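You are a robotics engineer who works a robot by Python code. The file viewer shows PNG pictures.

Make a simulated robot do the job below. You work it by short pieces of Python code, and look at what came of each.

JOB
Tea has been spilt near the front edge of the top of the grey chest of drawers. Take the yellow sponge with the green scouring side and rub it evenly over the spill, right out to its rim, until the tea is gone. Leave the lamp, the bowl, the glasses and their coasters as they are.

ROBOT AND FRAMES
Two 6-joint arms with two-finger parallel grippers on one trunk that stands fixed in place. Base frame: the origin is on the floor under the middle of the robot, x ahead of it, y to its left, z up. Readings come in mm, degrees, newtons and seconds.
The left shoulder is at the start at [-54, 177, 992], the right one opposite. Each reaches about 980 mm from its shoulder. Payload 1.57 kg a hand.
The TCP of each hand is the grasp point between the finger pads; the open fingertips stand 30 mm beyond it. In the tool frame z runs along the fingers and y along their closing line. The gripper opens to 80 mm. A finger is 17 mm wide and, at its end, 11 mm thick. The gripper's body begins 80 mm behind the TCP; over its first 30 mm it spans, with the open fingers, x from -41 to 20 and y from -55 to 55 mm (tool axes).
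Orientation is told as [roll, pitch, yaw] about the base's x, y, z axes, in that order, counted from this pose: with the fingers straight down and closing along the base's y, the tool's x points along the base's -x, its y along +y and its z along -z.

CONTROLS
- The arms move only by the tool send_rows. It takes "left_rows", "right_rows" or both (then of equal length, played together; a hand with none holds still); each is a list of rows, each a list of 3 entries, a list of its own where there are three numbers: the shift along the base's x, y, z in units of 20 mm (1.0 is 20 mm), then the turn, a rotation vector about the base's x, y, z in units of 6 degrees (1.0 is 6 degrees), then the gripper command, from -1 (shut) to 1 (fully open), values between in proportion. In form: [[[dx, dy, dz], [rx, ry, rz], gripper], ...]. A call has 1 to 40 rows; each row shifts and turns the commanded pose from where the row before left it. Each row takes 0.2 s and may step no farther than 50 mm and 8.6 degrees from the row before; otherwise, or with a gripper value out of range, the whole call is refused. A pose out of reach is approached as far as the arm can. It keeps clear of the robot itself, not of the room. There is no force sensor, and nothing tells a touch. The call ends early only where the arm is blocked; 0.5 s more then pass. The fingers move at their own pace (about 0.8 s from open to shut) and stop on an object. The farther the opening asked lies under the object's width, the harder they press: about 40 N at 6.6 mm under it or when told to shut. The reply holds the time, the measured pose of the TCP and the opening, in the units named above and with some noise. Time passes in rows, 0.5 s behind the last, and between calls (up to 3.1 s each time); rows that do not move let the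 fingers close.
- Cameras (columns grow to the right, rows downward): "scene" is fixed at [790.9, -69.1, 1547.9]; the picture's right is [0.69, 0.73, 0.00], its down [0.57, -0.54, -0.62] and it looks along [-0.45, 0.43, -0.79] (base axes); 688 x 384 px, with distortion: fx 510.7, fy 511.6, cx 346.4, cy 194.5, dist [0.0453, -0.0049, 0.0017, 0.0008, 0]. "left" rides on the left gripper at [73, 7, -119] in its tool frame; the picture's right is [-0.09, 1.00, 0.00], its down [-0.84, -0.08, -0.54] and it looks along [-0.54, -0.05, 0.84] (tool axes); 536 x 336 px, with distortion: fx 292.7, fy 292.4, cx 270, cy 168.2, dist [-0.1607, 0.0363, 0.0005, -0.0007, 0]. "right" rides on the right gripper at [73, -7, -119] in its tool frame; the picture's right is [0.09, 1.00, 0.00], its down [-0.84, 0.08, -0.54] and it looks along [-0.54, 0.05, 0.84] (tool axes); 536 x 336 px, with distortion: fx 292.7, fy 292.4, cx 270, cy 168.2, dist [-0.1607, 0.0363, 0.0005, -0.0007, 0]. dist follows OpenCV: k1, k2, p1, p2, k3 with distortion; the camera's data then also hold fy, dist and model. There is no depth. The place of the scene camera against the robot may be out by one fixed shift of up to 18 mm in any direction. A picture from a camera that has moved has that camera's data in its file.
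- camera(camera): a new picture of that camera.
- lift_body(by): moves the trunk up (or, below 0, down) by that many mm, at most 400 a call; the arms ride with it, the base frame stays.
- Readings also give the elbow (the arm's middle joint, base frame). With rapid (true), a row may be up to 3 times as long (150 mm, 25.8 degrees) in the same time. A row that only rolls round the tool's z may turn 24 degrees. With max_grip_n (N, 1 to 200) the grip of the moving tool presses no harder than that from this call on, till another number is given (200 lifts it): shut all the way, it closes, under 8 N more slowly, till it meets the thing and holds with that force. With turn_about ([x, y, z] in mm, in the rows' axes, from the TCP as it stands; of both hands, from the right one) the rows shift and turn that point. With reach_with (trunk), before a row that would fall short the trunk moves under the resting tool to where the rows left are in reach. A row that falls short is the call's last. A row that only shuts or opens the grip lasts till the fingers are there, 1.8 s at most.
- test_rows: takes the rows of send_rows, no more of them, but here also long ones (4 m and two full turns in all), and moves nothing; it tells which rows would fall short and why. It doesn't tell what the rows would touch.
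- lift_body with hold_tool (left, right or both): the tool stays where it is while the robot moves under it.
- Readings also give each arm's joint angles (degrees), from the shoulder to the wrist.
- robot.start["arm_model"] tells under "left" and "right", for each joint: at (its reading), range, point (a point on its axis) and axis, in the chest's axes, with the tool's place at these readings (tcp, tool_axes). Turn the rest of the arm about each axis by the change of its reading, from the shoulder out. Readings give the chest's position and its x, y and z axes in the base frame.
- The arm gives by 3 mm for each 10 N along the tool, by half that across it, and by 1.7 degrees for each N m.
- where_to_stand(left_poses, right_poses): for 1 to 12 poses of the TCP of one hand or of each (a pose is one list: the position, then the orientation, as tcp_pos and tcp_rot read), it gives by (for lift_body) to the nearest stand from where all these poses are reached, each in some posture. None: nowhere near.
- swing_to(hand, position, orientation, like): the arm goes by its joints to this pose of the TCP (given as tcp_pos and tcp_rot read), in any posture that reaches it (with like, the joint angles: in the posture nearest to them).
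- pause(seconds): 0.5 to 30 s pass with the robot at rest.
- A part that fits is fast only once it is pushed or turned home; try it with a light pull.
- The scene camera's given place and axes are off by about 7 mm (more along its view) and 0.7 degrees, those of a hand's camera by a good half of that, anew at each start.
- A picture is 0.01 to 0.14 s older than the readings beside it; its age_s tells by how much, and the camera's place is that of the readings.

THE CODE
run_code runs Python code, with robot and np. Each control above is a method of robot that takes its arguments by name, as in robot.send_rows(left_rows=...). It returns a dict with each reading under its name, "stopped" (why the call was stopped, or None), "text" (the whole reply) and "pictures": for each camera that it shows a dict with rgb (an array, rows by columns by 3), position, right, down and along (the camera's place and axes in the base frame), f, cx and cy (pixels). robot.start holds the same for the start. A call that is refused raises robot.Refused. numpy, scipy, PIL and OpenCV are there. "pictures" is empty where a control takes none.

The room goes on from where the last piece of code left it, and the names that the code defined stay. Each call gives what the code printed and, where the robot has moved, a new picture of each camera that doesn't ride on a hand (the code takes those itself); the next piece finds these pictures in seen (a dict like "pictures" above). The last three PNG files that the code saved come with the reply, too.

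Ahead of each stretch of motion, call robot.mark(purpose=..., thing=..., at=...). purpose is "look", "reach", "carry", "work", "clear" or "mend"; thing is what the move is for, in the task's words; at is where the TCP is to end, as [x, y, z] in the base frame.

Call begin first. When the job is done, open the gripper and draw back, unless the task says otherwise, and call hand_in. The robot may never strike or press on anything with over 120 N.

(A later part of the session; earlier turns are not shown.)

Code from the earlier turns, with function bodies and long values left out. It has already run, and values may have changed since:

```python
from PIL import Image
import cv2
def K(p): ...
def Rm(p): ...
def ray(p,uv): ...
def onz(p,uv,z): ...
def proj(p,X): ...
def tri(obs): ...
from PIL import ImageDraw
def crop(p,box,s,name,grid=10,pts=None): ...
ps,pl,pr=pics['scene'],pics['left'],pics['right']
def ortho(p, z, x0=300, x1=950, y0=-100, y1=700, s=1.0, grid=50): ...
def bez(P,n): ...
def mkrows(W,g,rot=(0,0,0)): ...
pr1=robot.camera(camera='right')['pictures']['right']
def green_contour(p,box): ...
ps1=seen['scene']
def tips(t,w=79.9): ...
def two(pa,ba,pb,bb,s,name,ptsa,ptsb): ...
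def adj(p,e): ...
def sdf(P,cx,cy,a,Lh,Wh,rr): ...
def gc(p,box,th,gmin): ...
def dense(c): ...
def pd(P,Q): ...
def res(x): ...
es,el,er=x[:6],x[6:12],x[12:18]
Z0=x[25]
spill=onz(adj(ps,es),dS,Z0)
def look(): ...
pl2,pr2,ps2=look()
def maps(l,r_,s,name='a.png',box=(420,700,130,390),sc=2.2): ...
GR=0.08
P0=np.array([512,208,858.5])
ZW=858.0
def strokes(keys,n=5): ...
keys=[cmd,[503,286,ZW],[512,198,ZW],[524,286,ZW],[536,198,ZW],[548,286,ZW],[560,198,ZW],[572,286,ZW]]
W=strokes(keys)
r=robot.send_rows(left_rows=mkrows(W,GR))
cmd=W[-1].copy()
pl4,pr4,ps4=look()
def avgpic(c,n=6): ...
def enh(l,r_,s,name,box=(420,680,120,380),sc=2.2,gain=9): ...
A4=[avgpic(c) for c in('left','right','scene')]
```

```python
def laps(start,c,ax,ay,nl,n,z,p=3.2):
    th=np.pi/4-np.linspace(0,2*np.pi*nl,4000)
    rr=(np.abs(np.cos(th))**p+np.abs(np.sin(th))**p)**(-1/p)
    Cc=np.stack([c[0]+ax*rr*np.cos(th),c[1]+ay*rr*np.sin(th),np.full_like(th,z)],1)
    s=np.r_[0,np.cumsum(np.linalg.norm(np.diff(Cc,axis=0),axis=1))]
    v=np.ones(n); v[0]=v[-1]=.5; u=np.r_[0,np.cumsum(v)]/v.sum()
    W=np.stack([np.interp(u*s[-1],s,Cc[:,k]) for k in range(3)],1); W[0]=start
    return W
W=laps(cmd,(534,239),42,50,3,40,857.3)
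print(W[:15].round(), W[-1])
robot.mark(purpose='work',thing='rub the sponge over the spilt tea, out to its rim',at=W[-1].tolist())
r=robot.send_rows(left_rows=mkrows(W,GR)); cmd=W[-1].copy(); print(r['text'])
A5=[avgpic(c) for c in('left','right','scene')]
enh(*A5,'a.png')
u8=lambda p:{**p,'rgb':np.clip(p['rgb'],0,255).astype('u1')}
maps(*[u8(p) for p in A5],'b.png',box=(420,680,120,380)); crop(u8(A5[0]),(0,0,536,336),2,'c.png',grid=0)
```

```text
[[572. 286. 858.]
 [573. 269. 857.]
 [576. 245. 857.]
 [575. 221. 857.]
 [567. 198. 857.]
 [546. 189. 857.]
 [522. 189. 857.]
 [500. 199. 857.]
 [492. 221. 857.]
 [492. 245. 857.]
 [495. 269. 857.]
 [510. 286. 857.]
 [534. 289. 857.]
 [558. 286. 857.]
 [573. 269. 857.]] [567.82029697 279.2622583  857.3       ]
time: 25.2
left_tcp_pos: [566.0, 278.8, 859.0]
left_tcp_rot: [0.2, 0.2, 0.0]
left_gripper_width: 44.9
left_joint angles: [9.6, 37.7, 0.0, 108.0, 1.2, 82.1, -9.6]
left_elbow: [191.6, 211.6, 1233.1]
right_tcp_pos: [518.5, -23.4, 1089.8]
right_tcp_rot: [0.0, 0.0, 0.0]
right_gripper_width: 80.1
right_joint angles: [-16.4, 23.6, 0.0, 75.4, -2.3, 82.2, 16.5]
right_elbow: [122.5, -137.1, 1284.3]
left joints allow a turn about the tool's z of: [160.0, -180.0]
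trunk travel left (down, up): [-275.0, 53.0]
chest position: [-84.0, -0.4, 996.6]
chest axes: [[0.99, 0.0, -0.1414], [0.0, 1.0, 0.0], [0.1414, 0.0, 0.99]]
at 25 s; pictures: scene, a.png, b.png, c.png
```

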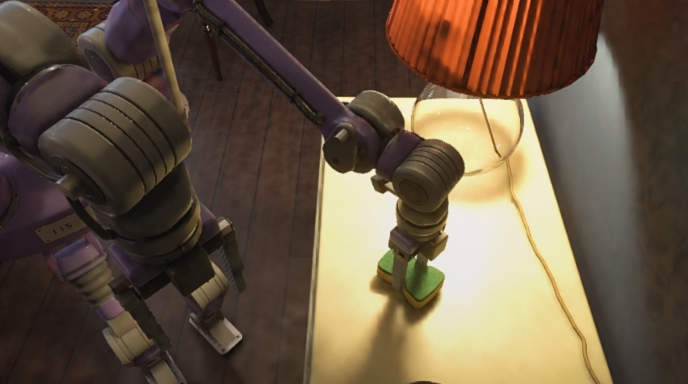

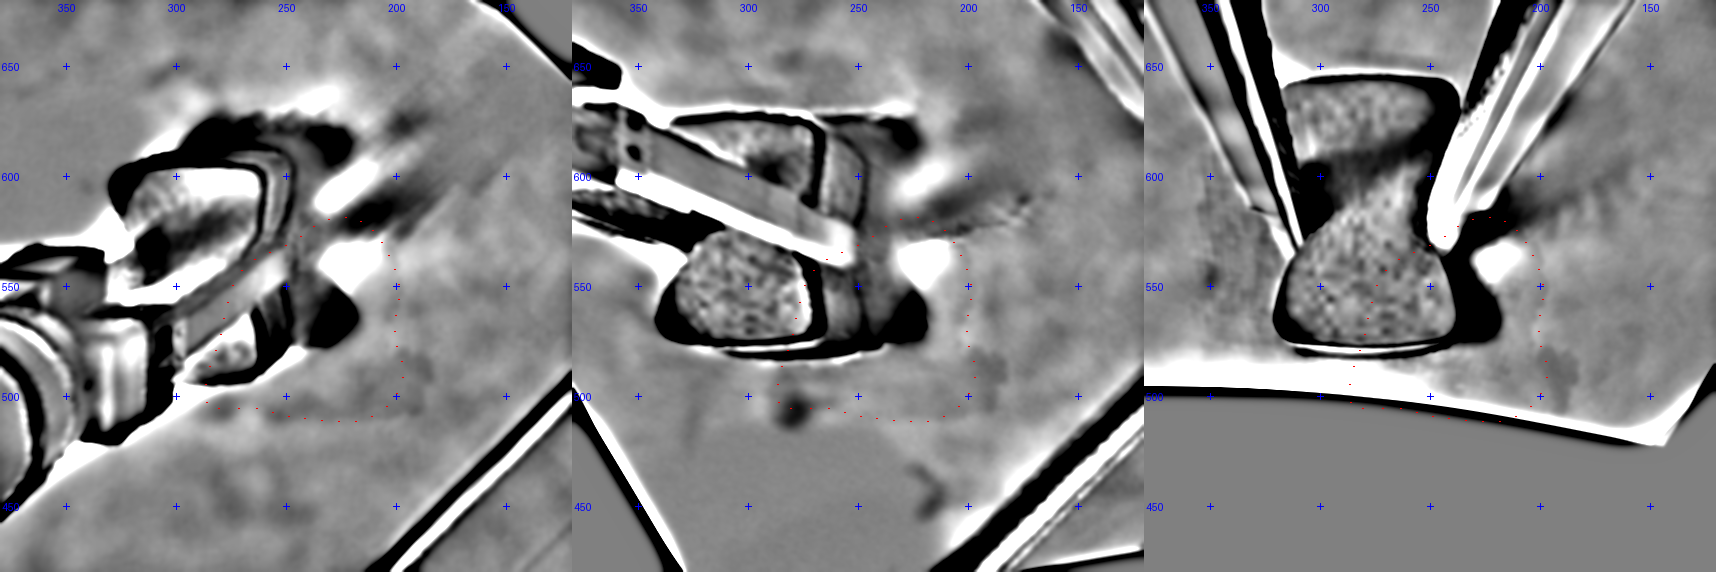

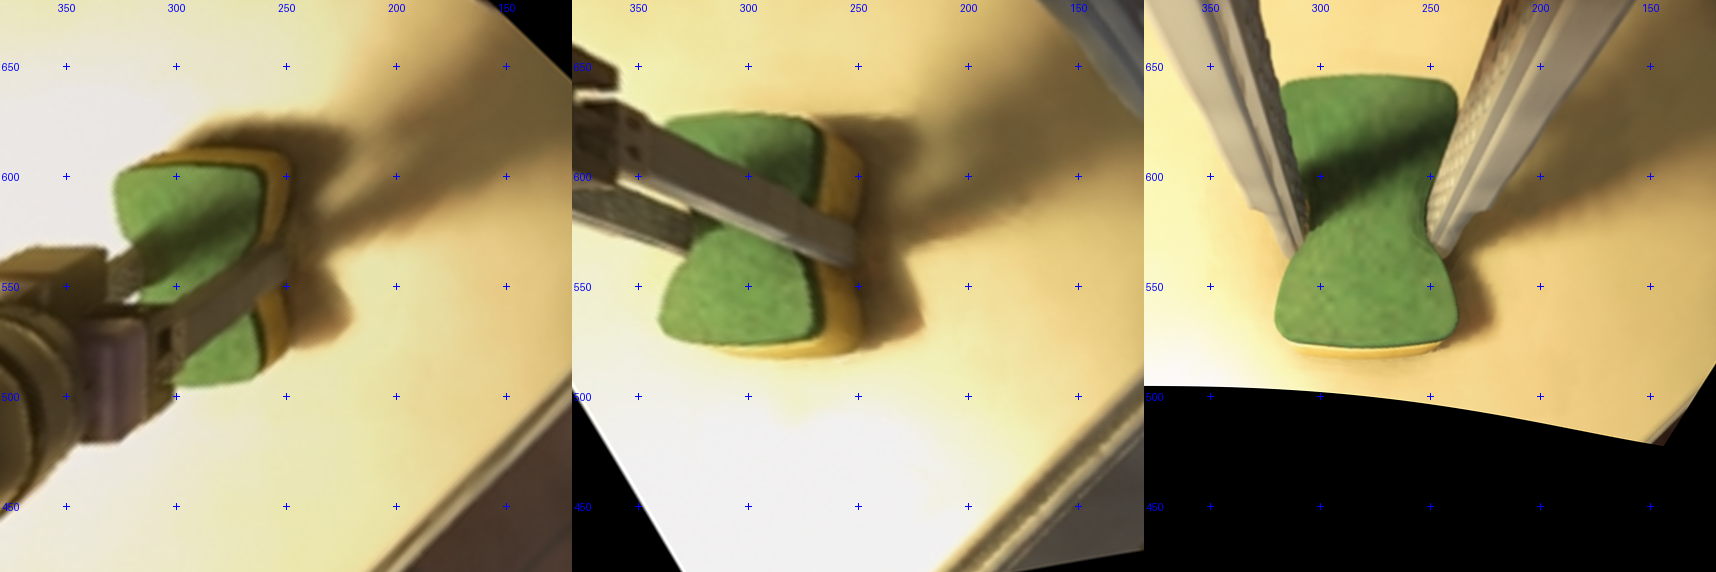

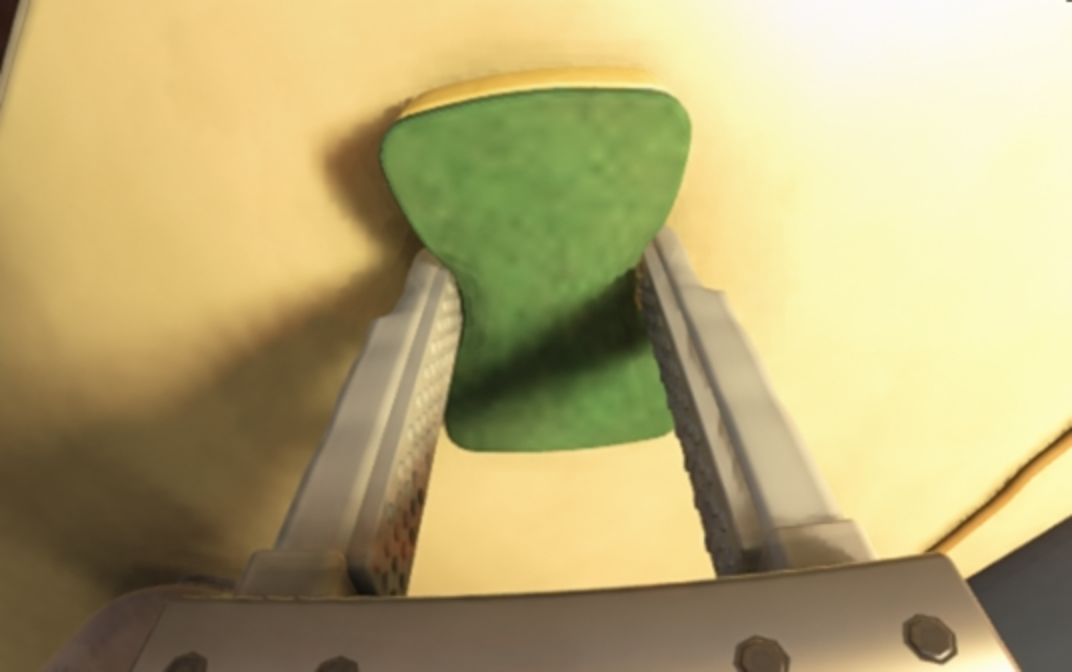

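```python
def val(p,e,c,rad=4):
    q=adj(p,e); q['rgb']=np.asarray(p['rgb'],'f4')
    return ortho(q,Z0,c[0]-rad,c[0]+rad,c[1]-rad,c[1]+rad,2,0).reshape(-1,3).mean(0)
for nm,e,L_ in(('scene',es,[ps,ps2,A4[2],A5[2]]),('right',er,[pr,pr2,A4[1],A5[1]])):
    for lab,c,refs in(('cornerR',(512,191),[(512,177),(526,187)]),('cornerL',(494,281),[(481,281),(494,296)]),('near rim',(495,230),[(483,230)]),('right rim',(550,205),[(550,194)])):
        print(nm,lab,[np.round(val(p,e,c)-np.mean([val(p,e,k) for k in refs],0),1).tolist() for p in L_])
ims=[]
for p in (ps,A4[2],A5[2]):
    q=adj(p,es); q['rgb']=np.asarray(p['rgb'],'f4'); a=ortho(q,Z0,440,600,140,320,3.2,0)
    ims.append(a)
rat=[np.log((a[...,2]+1)/(a[...,0]+1)) for a in ims]
out=[]
for d in rat:
    hh,ww=d.shape; yy,xx=np.mgrid[:hh,:ww]/500; B=np.stack([np.ones_like(xx),xx,yy,xx*xx,xx*yy,yy*yy],-1)
    m=((yy*500>370)&(xx*500+yy*500<900))|((xx*500>450)&(yy*500>120)&(yy*500<300))
    co=np.linalg.lstsq(B[m],d[m],rcond=None)[0]
    out.append(np.clip(128+1500*cv2.GaussianBlur(d-B@co,(0,0),2),0,255).astype('u1'))
Image.fromarray(np.hstack(out)).save('a.png')
```

```text
scene cornerR [[0.800000011920929, 3.299999952316284, 3.799999952316284], [0.800000011920929, -2.4000000953674316, -5.0], [0.4000000059604645, -3.200000047683716, -5.800000190734863], [0.30000001192092896, 0.6000000238418579, -0.20000000298023224]]
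scene cornerL [[-1.0, -10.399999618530273, -51.70000076293945], [-2.700000047683716, -18.799999237060547, -73.4000015258789], [-0.5, -0.6000000238418579, -20.200000762939453], [-0.5, -0.5, -16.100000381469727]]
scene near rim [[-2.5999999046325684, -35.20000076293945, -70.0], [-3.0999999046325684, -35.70000076293945, -70.69999694824219], [-0.10000000149011612, -0.30000001192092896, -8.399999618530273], [-0.20000000298023224, -0.30000001192092896, -3.299999952316284]]
scene right rim [[-4.099999904632568, -33.400001525878906, -56.20000076293945], [-5.0, -33.20000076293945, -55.29999923706055], [-0.0, 0.6000000238418579, -0.10000000149011612], [-0.10000000149011612, 2.299999952316284, 4.5]]
right cornerR [[1.5, 6.199999809265137, 9.0], [-0.30000001192092896, -0.6000000238418579, -0.8999999761581421], [-0.20000000298023224, -0.6000000238418579, -1.899999976158142], [-0.10000000149011612, 3.200000047683716, 4.599999904632568]]
right cornerL [[-0.4000000059604645, -8.100000381469727, -57.900001525878906], [-1.7000000476837158, -13.600000381469727, -88.0999984741211], [-0.10000000149011612, -0.20000000298023224, -28.799999237060547], [-0.20000000298023224, -0.20000000298023224, -24.899999618530273]]
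right near rim [[-0.4000000059604645, -16.5, -72.9000015258789], [-1.100000023841858, -15.300000190734863, -84.69999694824219], [-0.30000001192092896, -0.10000000149011612, -24.299999237060547], [-0.20000000298023224, -0.20000000298023224, -19.5]]
right right rim [[-17.799999237060547, -37.900001525878906, -59.79999923706055], [-14.300000190734863, -41.70000076293945, -63.5], [0.0, -1.2000000476837158, -2.799999952316284], [0.10000000149011612, 1.5, 1.600000023841858]]
at 25 s; pictures: a.png
```

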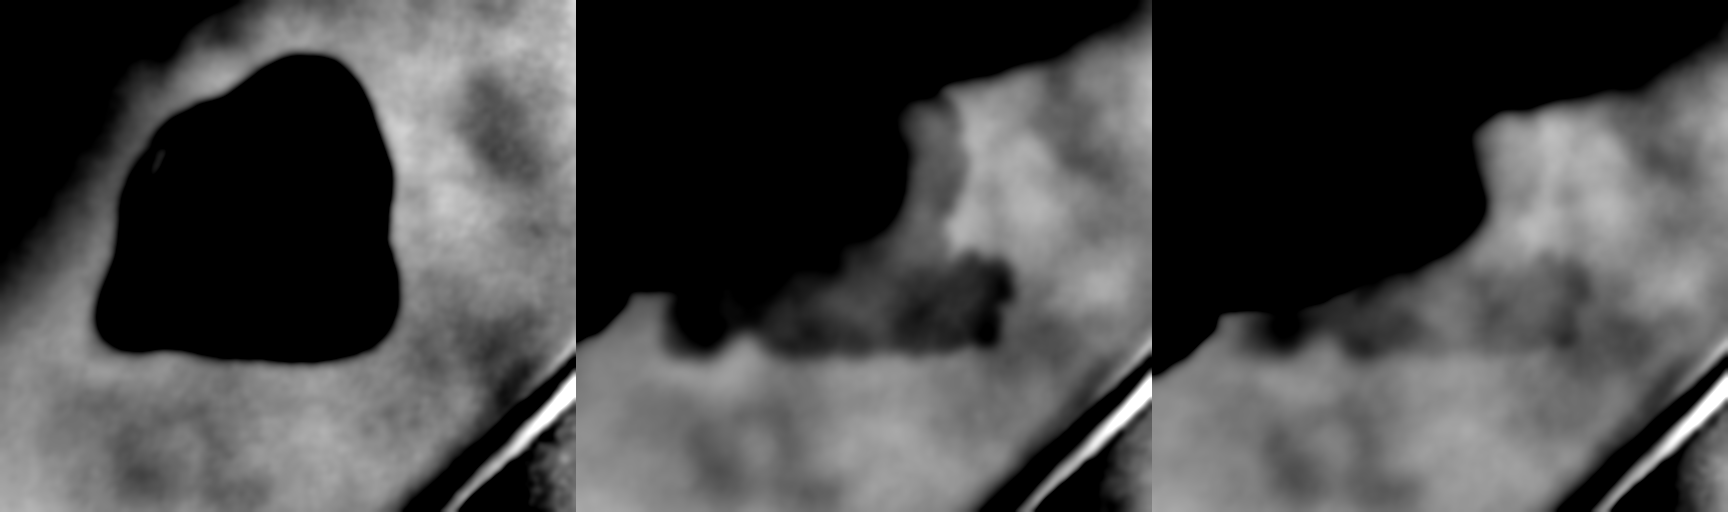

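```python
Z3=856.0
keys=[cmd,[545,190,Z3],[518,290,Z3],[505,192,Z3],[498,290,Z3],[503,192,Z3],[500,290,Z3],[520,190,Z3],[565,290,Z3]]
W=strokes(keys)
robot.mark(purpose='work',thing='rub the sponge over the last film of tea, out to its rim',at=W[-1].tolist())
r=robot.send_rows(left_rows=mkrows(W,GR)); cmd=W[-1].copy(); print(r['text'])
A6=[avgpic(c) for c in('left','right','scene')]
enh(*A6,'a.png')
def ratio(Ps,name):
    out=[]
    for p in Ps:
        q=adj(p,es); q['rgb']=np.asarray(p['rgb'],'f4'); a=ortho(q,Z0,440,600,140,320,3.2,0)
        d=np.log((a[...,2]+1)/(a[...,0]+1))
        hh,ww=d.shape; yy,xx=np.mgrid[:hh,:ww]/500; B=np.stack([np.ones_like(xx),xx,yy,xx*xx,xx*yy,yy*yy],-1)
        m=((yy*500>370)&(xx*500+yy*500<900))|((xx*500>450)&(yy*500>120)&(yy*500<300))
        co=np.linalg.lstsq(B[m],d[m],rcond=None)[0]
        out.append(np.clip(128+1500*cv2.GaussianBlur(d-B@co,(0,0),2),0,255).astype('u1'))
    Image.fromarray(np.hstack(out)).save(name)
ratio([A4[2],A5[2],A6[2]],'b.png'); crop(u8(A6[0]),(0,0,536,336),2,'c.png',grid=0)
```

```text
time: 33.5
left_tcp_pos: [564.1, 287.2, 857.9]
left_tcp_rot: [-0.2, 0.1, -0.1]
left_gripper_width: 44.9
left_joint angles: [10.6, 37.7, 0.0, 108.4, 1.7, 82.1, -10.8]
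left_elbow: [190.7, 214.4, 1233.1]
right_tcp_pos: [518.7, -23.6, 1089.7]
right_tcp_rot: [0.0, 0.0, 0.0]
right_gripper_width: 80.1
right_joint angles: [-16.4, 23.6, 0.0, 75.4, -2.3, 82.2, 16.5]
right_elbow: [122.5, -137.1, 1284.3]
left joints allow a turn about the tool's z of: [160.0, -180.0]
trunk travel left (down, up): [-275.0, 53.0]
chest position: [-83.9, -0.7, 996.6]
chest axes: [[0.9899, 0.0001, -0.1416], [0.0, 1.0, 0.0003], [0.1416, -0.0003, 0.9899]]
at 34 s; pictures: scene, a.png, b.png, c.png
```

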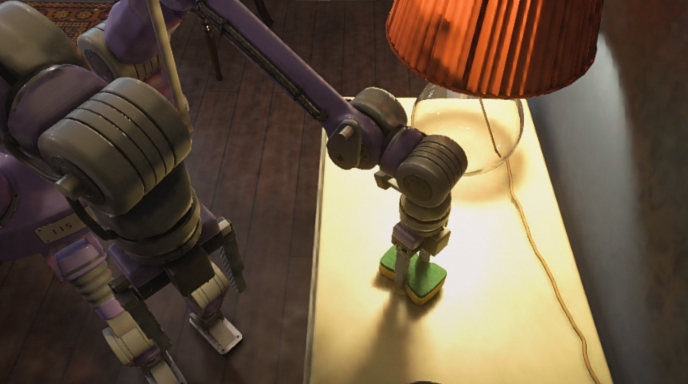

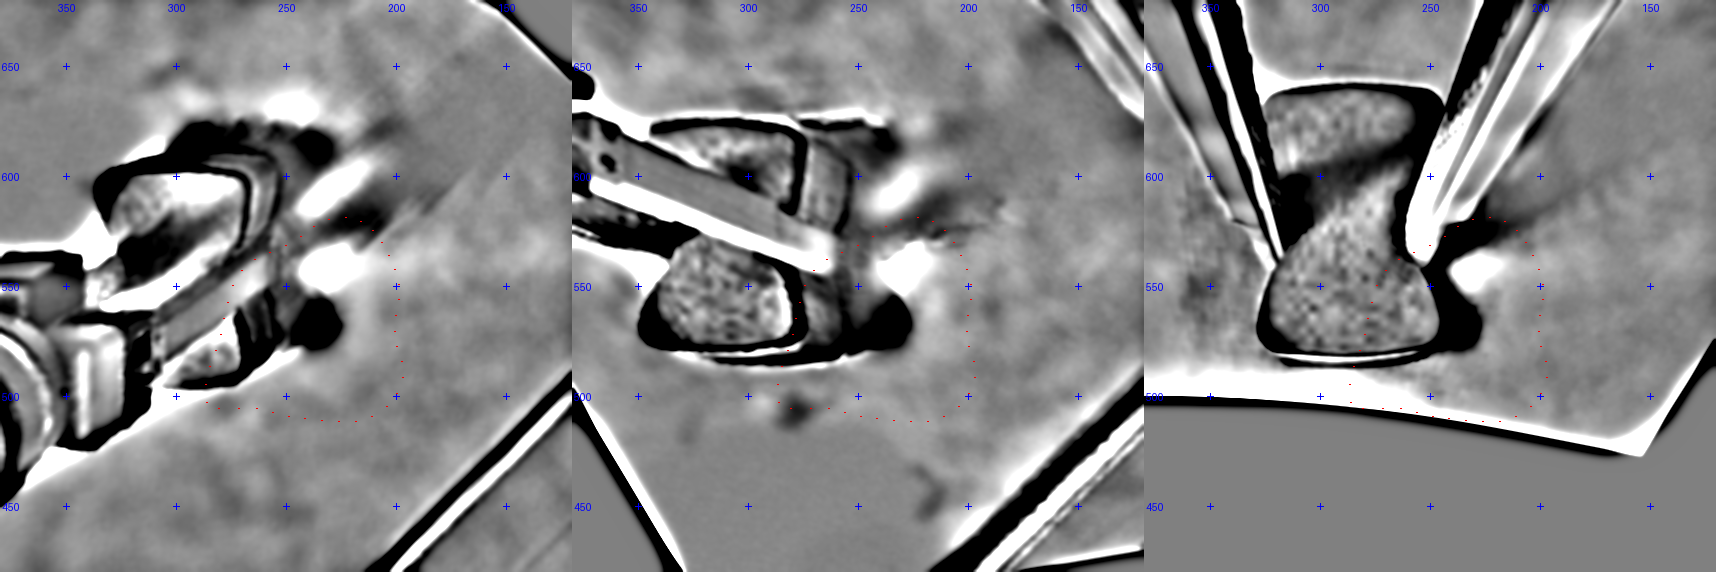

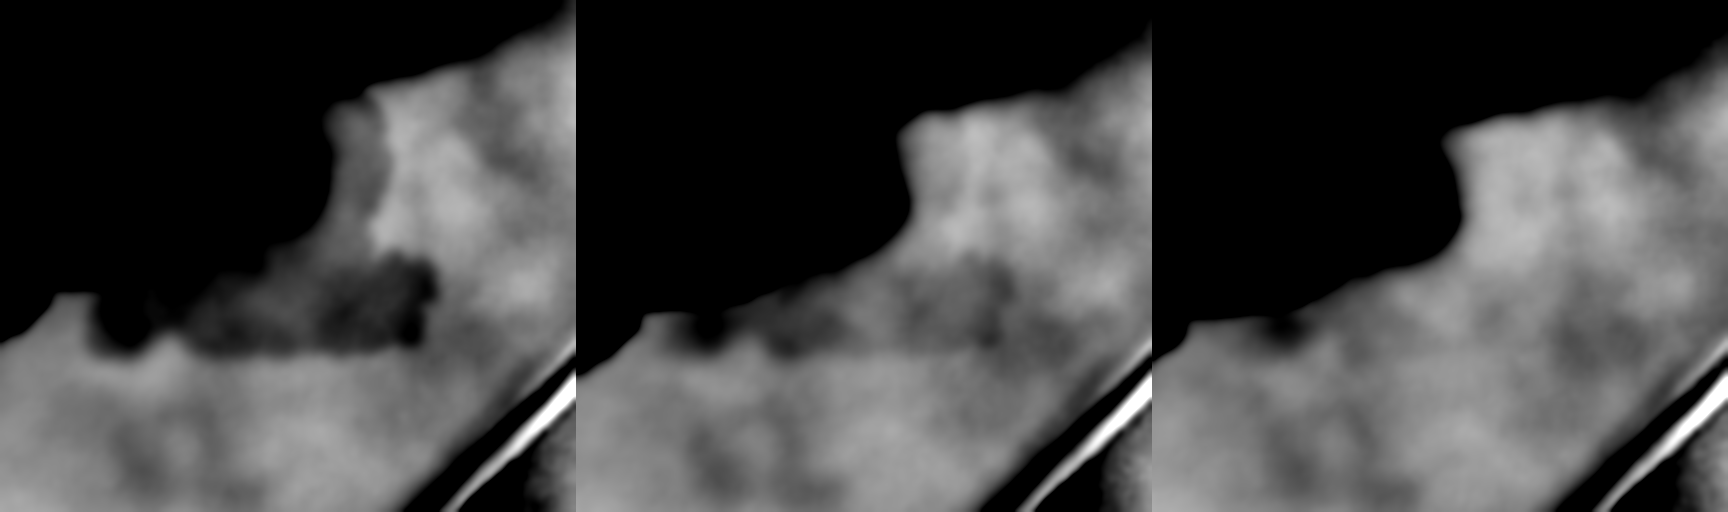

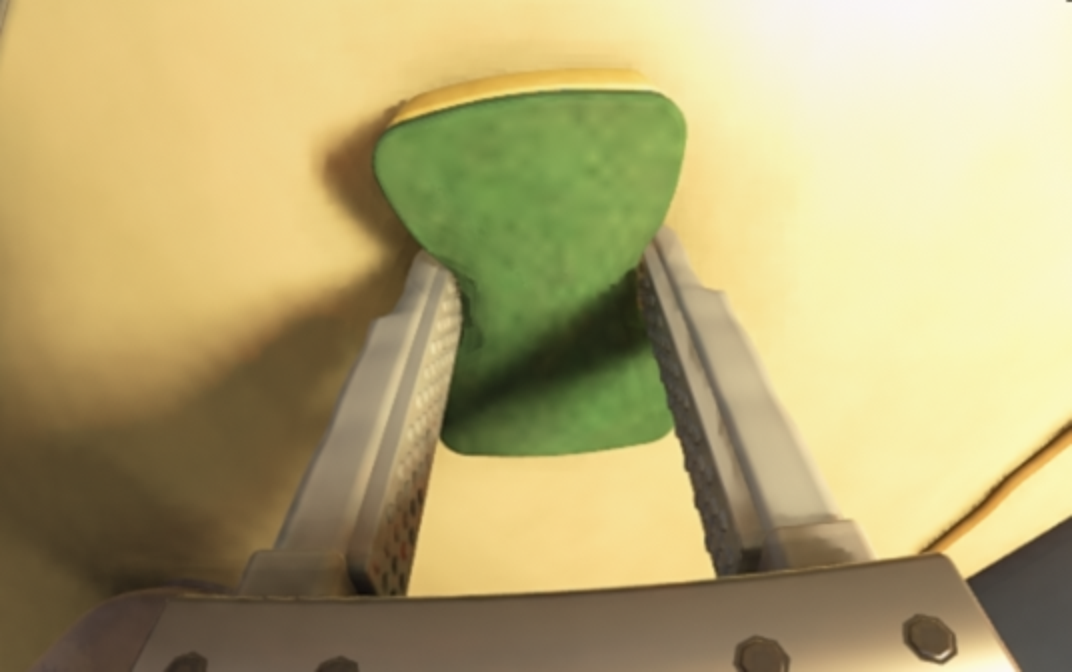

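```python
rows_=[]
for idx,e in((2,es),(1,er)):
    out=[]
    for A in (A4,A5,A6):
        q=adj(A[idx],e); a=ortho(q,Z0,460,530,230,320,6,0)[...,2]
        out.append(np.clip((a-170)*3,0,255).astype('u1'))
        print(idx,'y-profile at x=493',[int(round(val(A[idx],e,(493,y),2)[2])) for y in range(305,235,-5)])
    rows_.append(np.hstack(out))
Image.fromarray(np.vstack(rows_)).save('a.png')
for idx,e in((2,es),(1,er)):
    for A in (A4,A5,A6):
        print(idx,'x-profile at y=280',[int(round(val(A[idx],e,(x_,280),2)[2])) for x_ in range(470,515,4)])
```

```text
2 y-profile at x=493 [223, 221, 216, 204, 197, 191, 192, 198, 197, 188, 183, 180, 177, 176]
2 y-profile at x=493 [163, 217, 212, 204, 198, 192, 191, 195, 195, 188, 183, 181, 180, 179]
2 y-profile at x=493 [220, 216, 212, 206, 201, 195, 194, 197, 198, 193, 190, 189, 187, 185]
1 y-profile at x=493 [250, 251, 250, 240, 230, 221, 221, 234, 241, 242, 244, 244, 242, 239]
1 y-profile at x=493 [236, 237, 237, 230, 220, 212, 211, 219, 226, 229, 232, 232, 231, 229]
1 y-profile at x=493 [243, 244, 244, 241, 232, 223, 222, 229, 236, 240, 243, 244, 242, 241]
2 x-profile at y=280 [198, 201, 205, 208, 204, 195, 190, 190, 192, 194, 186, 93]
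2 x-profile at y=280 [198, 201, 204, 206, 203, 196, 192, 191, 190, 108, 72, 72]
2 x-profile at y=280 [198, 201, 204, 205, 203, 199, 195, 193, 188, 92, 76, 75]
1 x-profile at y=280 [252, 252, 252, 252, 245, 230, 219, 215, 217, 215, 205, 193]
1 x-profile at y=280 [241, 241, 240, 239, 229, 218, 210, 204, 204, 199, 188, 170]
1 x-profile at y=280 [248, 247, 247, 246, 239, 229, 221, 217, 217, 210, 197, 143]
at 34 s; pictures: a.png
```

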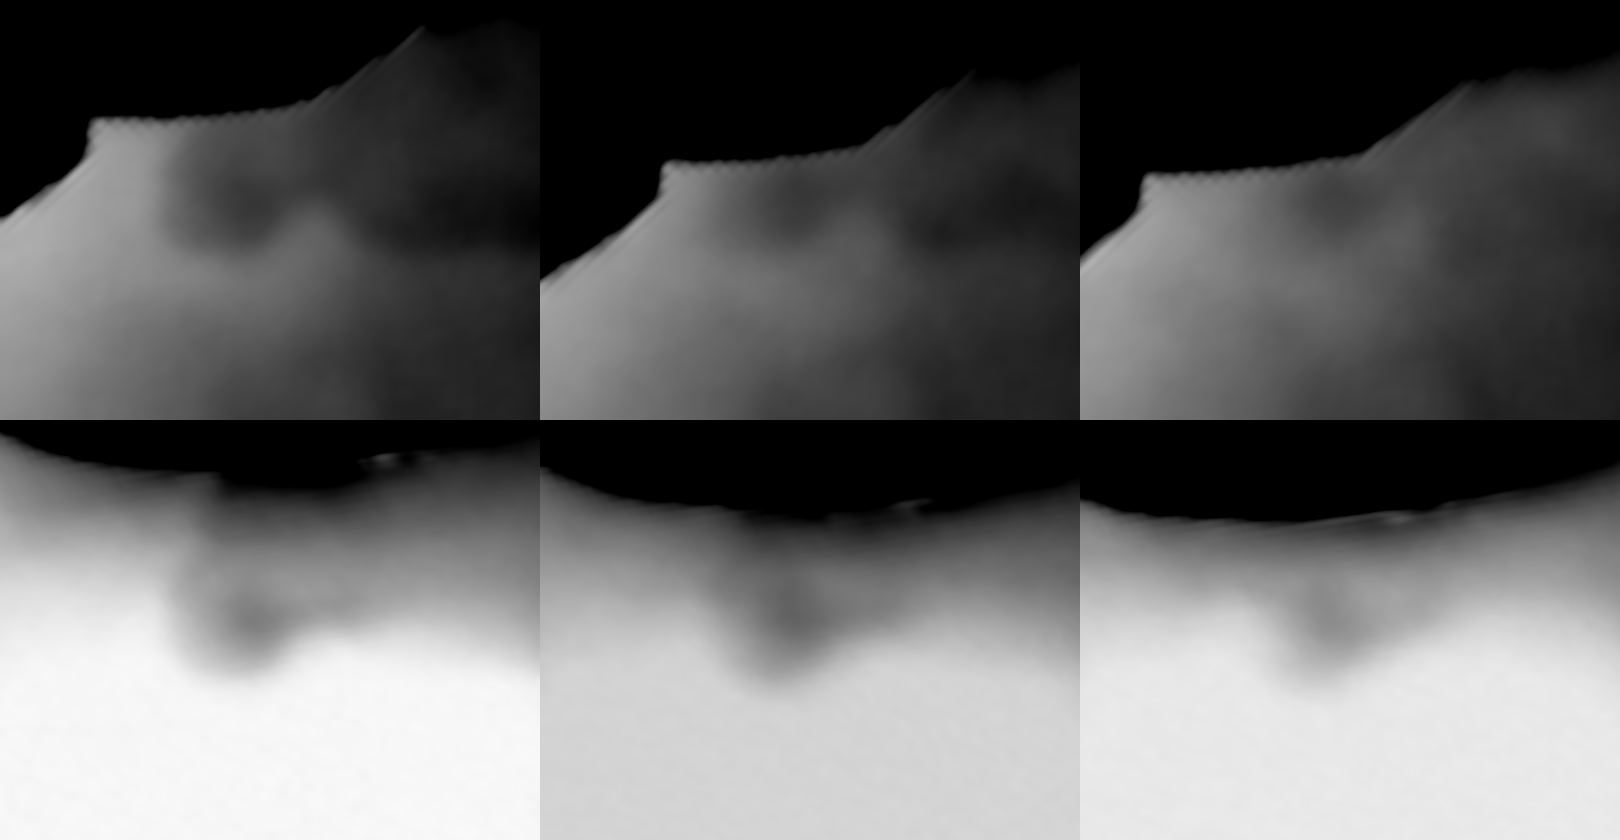

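```python
for nm,e,L_ in(('right',er,[pr,pr1,pr2,A6[1]]),('scene',es,[ps,ps1,ps2,A6[2]])):
    for p in L_:
        print(nm,[int(round(val(p,e,(x_,281),1.5)[2])) for x_ in range(474,500,2)])
rows_=[]
for e,L_ in((es,[ps1,ps2,A6[2]]),(er,[pr1,pr2,A6[1]])):
    out=[]
    for p in L_:
        q=adj(p,e); q['rgb']=np.asarray(p['rgb'],'f4'); a=ortho(q,Z0,460,530,230,320,6,0)[...,2]
        out.append(np.clip((a-170)*3,0,255).astype('u1'))
    rows_.append(np.hstack(out))
Image.fromarray(np.vstack(rows_)).save('a.png')
```

```text
right [244, 243, 243, 244, 242, 239, 236, 231, 221, 203, 175, 156, 149]
right [250, 250, 249, 250, 248, 245, 242, 237, 227, 207, 180, 160, 153]
right [254, 254, 255, 255, 255, 253, 247, 234, 206, 173, 156, 149, 146]
right [247, 247, 247, 247, 246, 243, 239, 234, 230, 226, 223, 220, 218]
scene [200, 202, 204, 205, 208, 209, 208, 205, 196, 180, 158, 141, 136]
scene [201, 203, 205, 207, 209, 209, 208, 205, 196, 180, 158, 143, 137]
scene [201, 203, 205, 207, 209, 209, 206, 196, 175, 146, 131, 128, 129]
scene [201, 202, 204, 205, 206, 205, 204, 201, 199, 197, 195, 194, 194]
at 34 s; pictures: a.png
```

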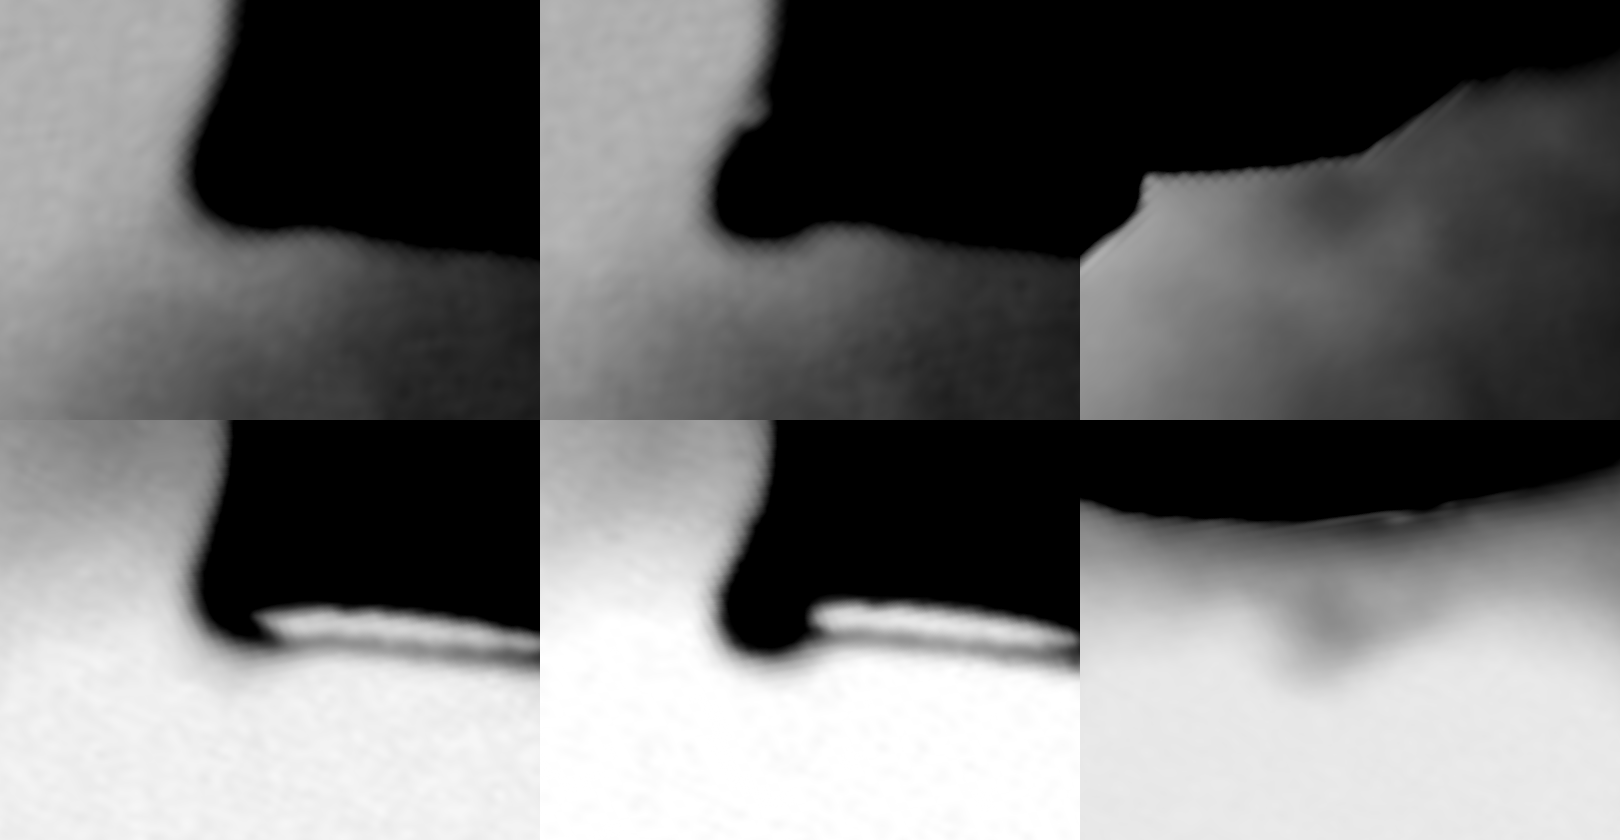

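```python
keys=[cmd,[572,192,Z3],[566,290,Z3],[570,192,Z3],[562,288,Z3]]
W=strokes(keys)
robot.mark(purpose='work',thing='rub the sponge over the far half of the spill, out to its rim',at=W[-1].tolist())
r=robot.send_rows(left_rows=mkrows(W,GR)); cmd=W[-1].copy(); print(r['left_tcp_pos'],r['stopped'])
assert r['stopped'] is None
PL=np.array([634.5,306,861.0])
W=bez([cmd,cmd+[3,3,36],PL+[-4,-1,32],PL],7); print(W.round())
robot.mark(purpose='carry',thing='sponge back to its place',at=PL.tolist())
r=robot.send_rows(left_rows=mkrows(W,GR)); cmd=PL.copy(); print(r['text'])
A7=[avgpic(c) for c in('left','right','scene')]
enh(*A7,'a.png'); maps(*[u8(p) for p in A7],'b.png',box=(420,680,120,380)); ratio([ps2,A6[2],A7[2]],'c.png')
```

```text
[561.4, 287.0, 858.9] None
[[562. 288. 856.]
 [564. 289. 863.]
 [572. 291. 875.]
 [587. 295. 882.]
 [606. 300. 884.]
 [623. 303. 878.]
 [632. 305. 868.]
 [634. 306. 861.]]
time: 39.7
left_tcp_pos: [633.2, 306.1, 863.4]
left_tcp_rot: [0.0, 0.0, -0.1]
left_gripper_width: 44.9
left_joint angles: [10.9, 50.6, 0.0, 95.7, 1.5, 81.9, -11.0]
left_elbow: [233.0, 226.2, 1170.0]
right_tcp_pos: [518.9, -23.5, 1089.7]
right_tcp_rot: [0.0, 0.0, 0.0]
right_gripper_width: 80.1
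right_joint angles: [-16.4, 23.6, 0.0, 75.4, -2.3, 82.2, 16.5]
right_elbow: [122.5, -137.1, 1284.3]
left joints allow a turn about the tool's z of: [160.0, -180.0]
trunk travel left (down, up): [-275.0, 53.0]
chest position: [-83.7, -0.4, 996.7]
chest axes: [[0.9899, 0.0, -0.1417], [0.0, 1.0, 0.0], [0.1417, 0.0, 0.9899]]
at 40 s; pictures: scene, a.png, b.png, c.png
```

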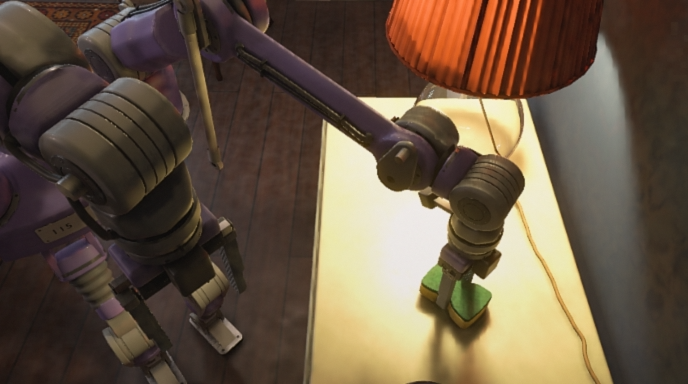

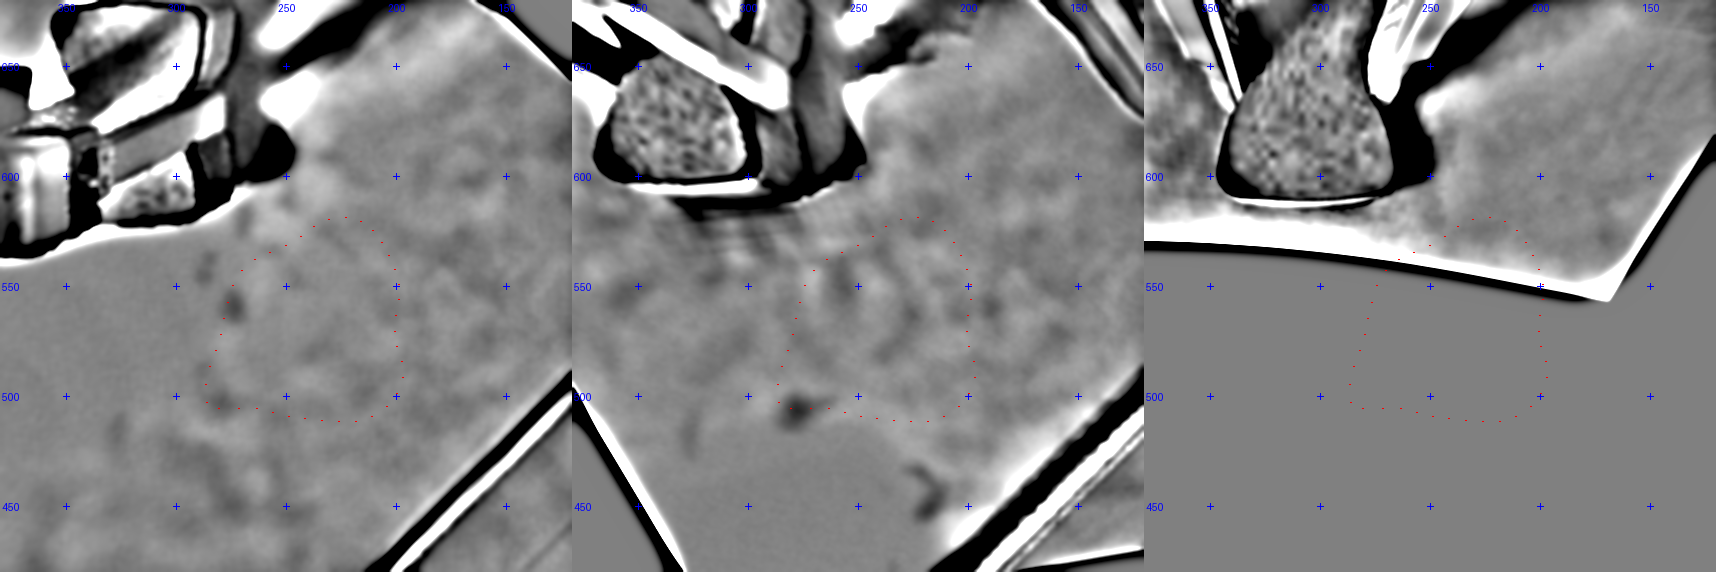

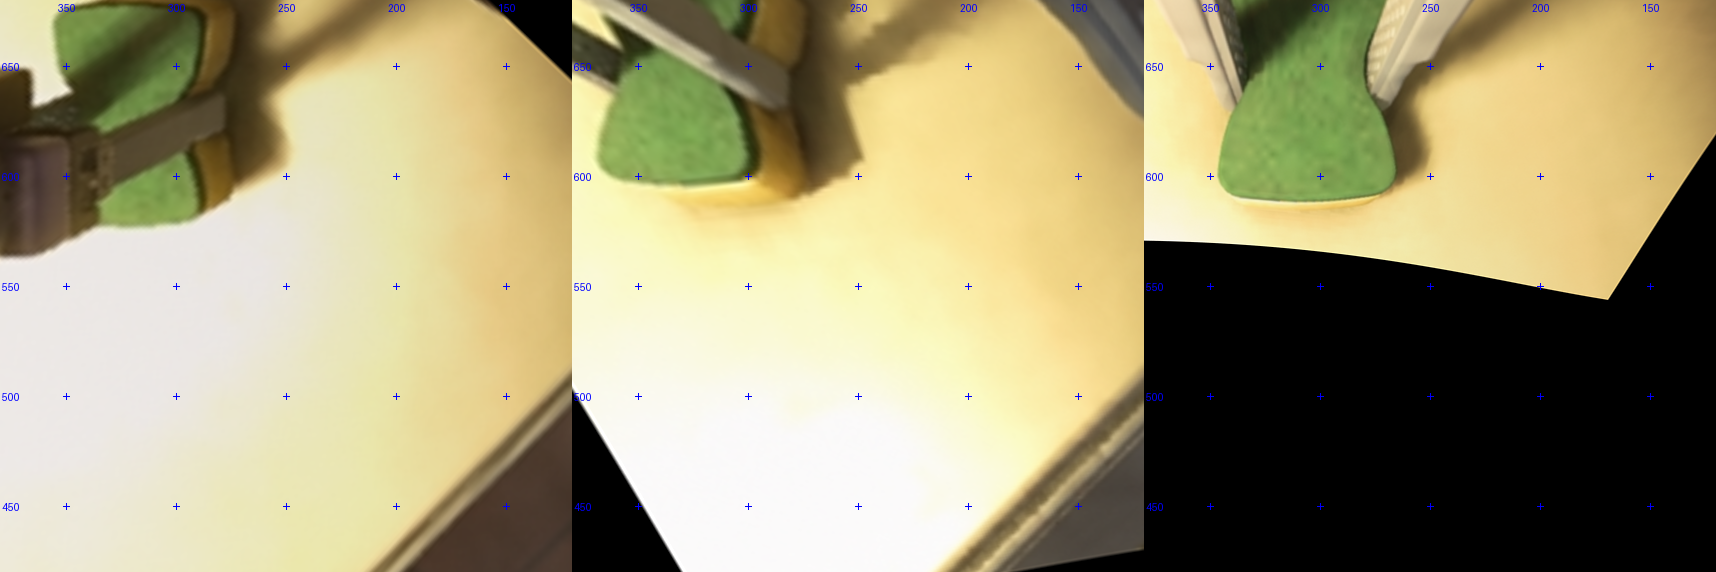

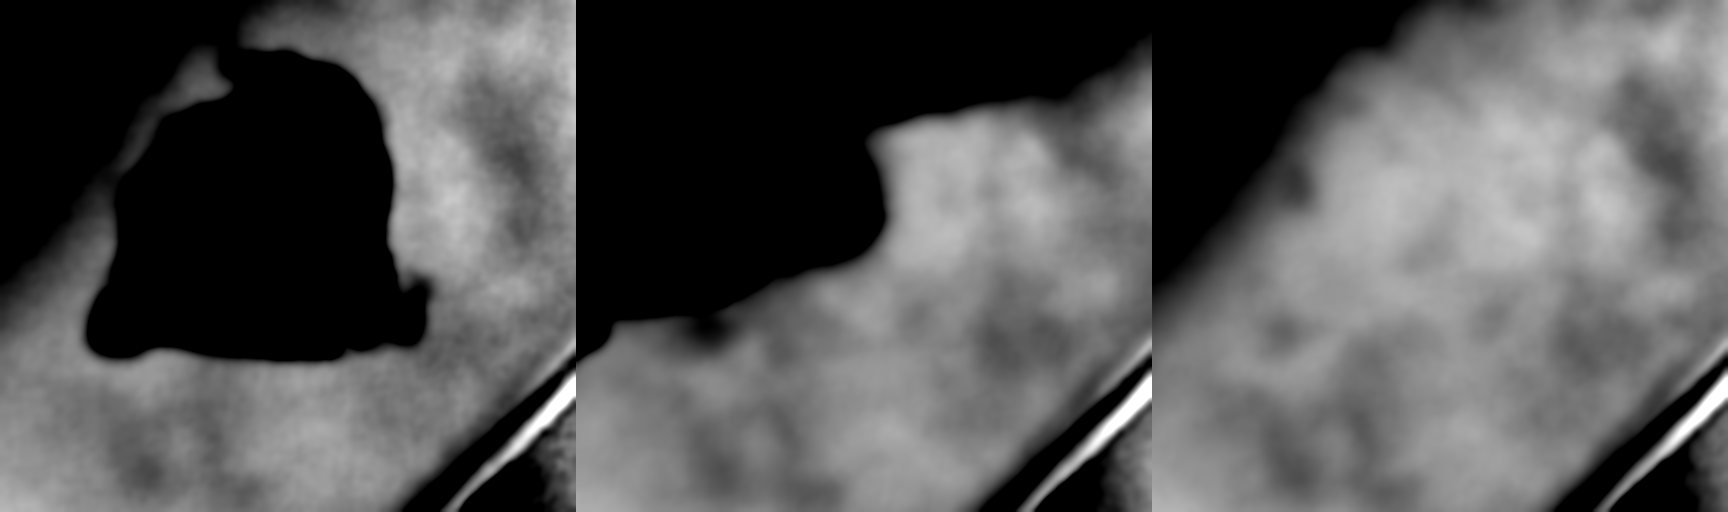

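```python
END=np.array([450,235,1000.])
W=np.vstack([[cmd],[cmd+[0,0,10]],bez([cmd+[0,0,28],cmd+[-4,0,90],[545,250,985],END],9)])
print(W.round())
rows=[[[0,0,0],[0,0,0],1]]+mkrows(W,1)
t=robot.test_rows(left_rows=rows)['text'];print(t); assert 'every row' in t
robot.mark(purpose='clear',thing='sponge',at=END.tolist())
r=robot.send_rows(left_rows=rows); cmd=END.copy(); print(r['text'])
A8=[avgpic(c) for c in('left','right','scene')]
crop(u8(A8[0]),(0,0,536,336),2,'a.png',grid=0); crop(u8(A8[1]),(0,0,536,336),2,'b.png',grid=0); enh(*A8,'c.png')
```

```text
[[ 634.  306.  861.]
 [ 634.  306.  871.]
 [ 634.  306.  889.]
 [ 632.  305.  902.]
 [ 623.  300.  922.]
 [ 604.  290.  944.]
 [ 577.  276.  962.]
 [ 545.  263.  976.]
 [ 514.  251.  986.]
 [ 485.  242.  993.]
 [ 463.  237.  998.]
 [ 450.  235. 1000.]]
every row is in reach
time: 43.0
left_tcp_pos: [447.8, 233.7, 1000.5]
left_tcp_rot: [0.1, -0.2, 0.0]
left_gripper_width: 79.4
left_joint angles: [7.1, 9.1, 0.0, 97.7, 1.0, 81.7, -7.1]
left_elbow: [46.8, 180.6, 1322.3]
right_tcp_pos: [518.9, -23.4, 1089.6]
right_tcp_rot: [0.0, 0.0, 0.0]
right_gripper_width: 80.1
right_joint angles: [-16.4, 23.7, 0.0, 75.4, -2.3, 82.2, 16.5]
right_elbow: [122.5, -137.1, 1284.3]
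left joints allow a turn about the tool's z of: [160.0, -180.0]
trunk travel left (down, up): [-275.0, 53.0]
chest position: [-83.7, -0.4, 996.6]
chest axes: [[0.9899, 0.0, -0.1418], [0.0, 1.0, 0.0], [0.1418, 0.0, 0.9899]]
at 43 s; pictures: scene, a.png, b.png, c.png
```

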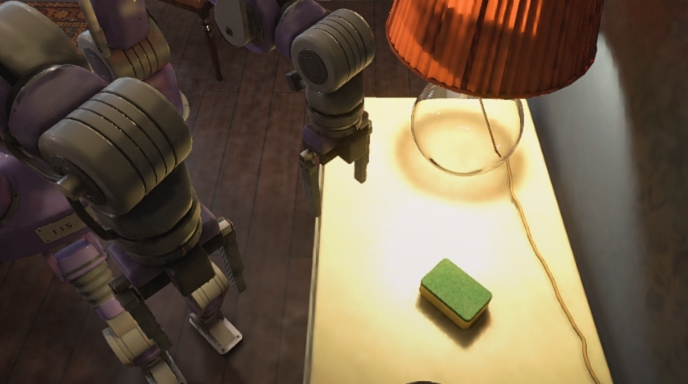

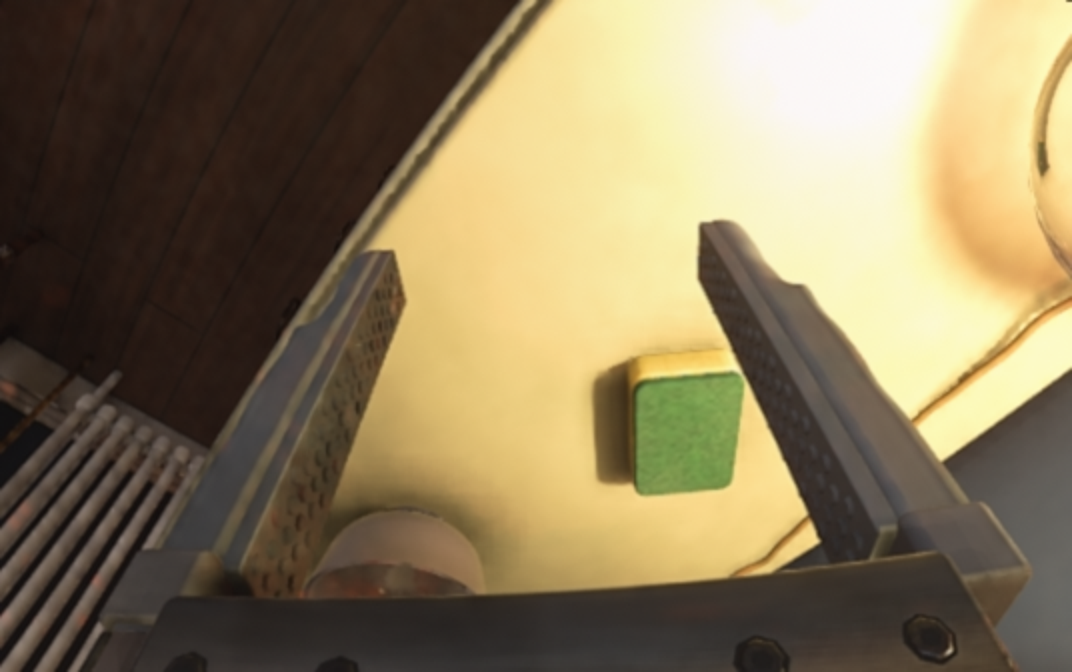

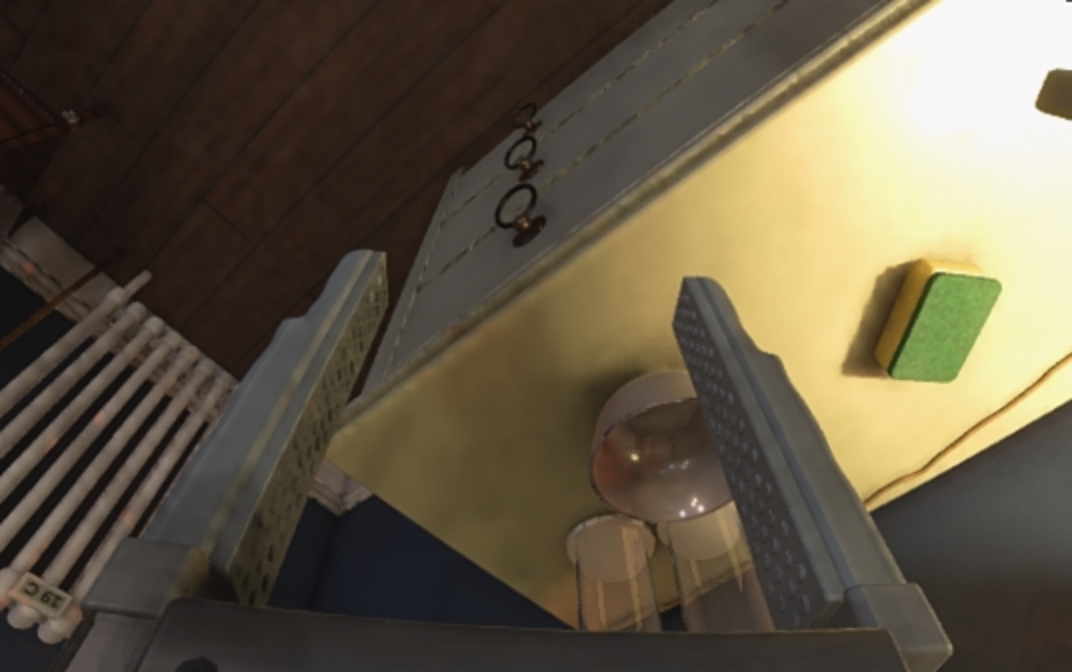

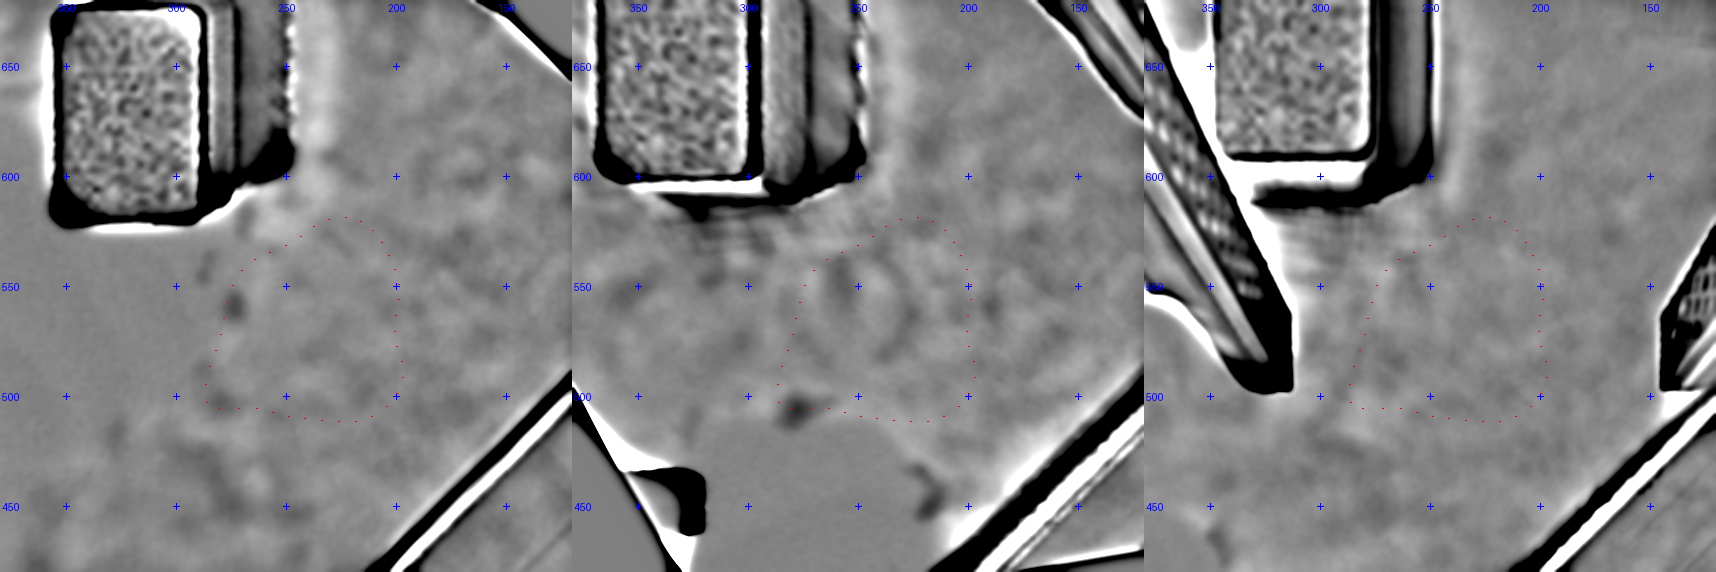

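Request:
hand_in()

```text
Handed in.
```

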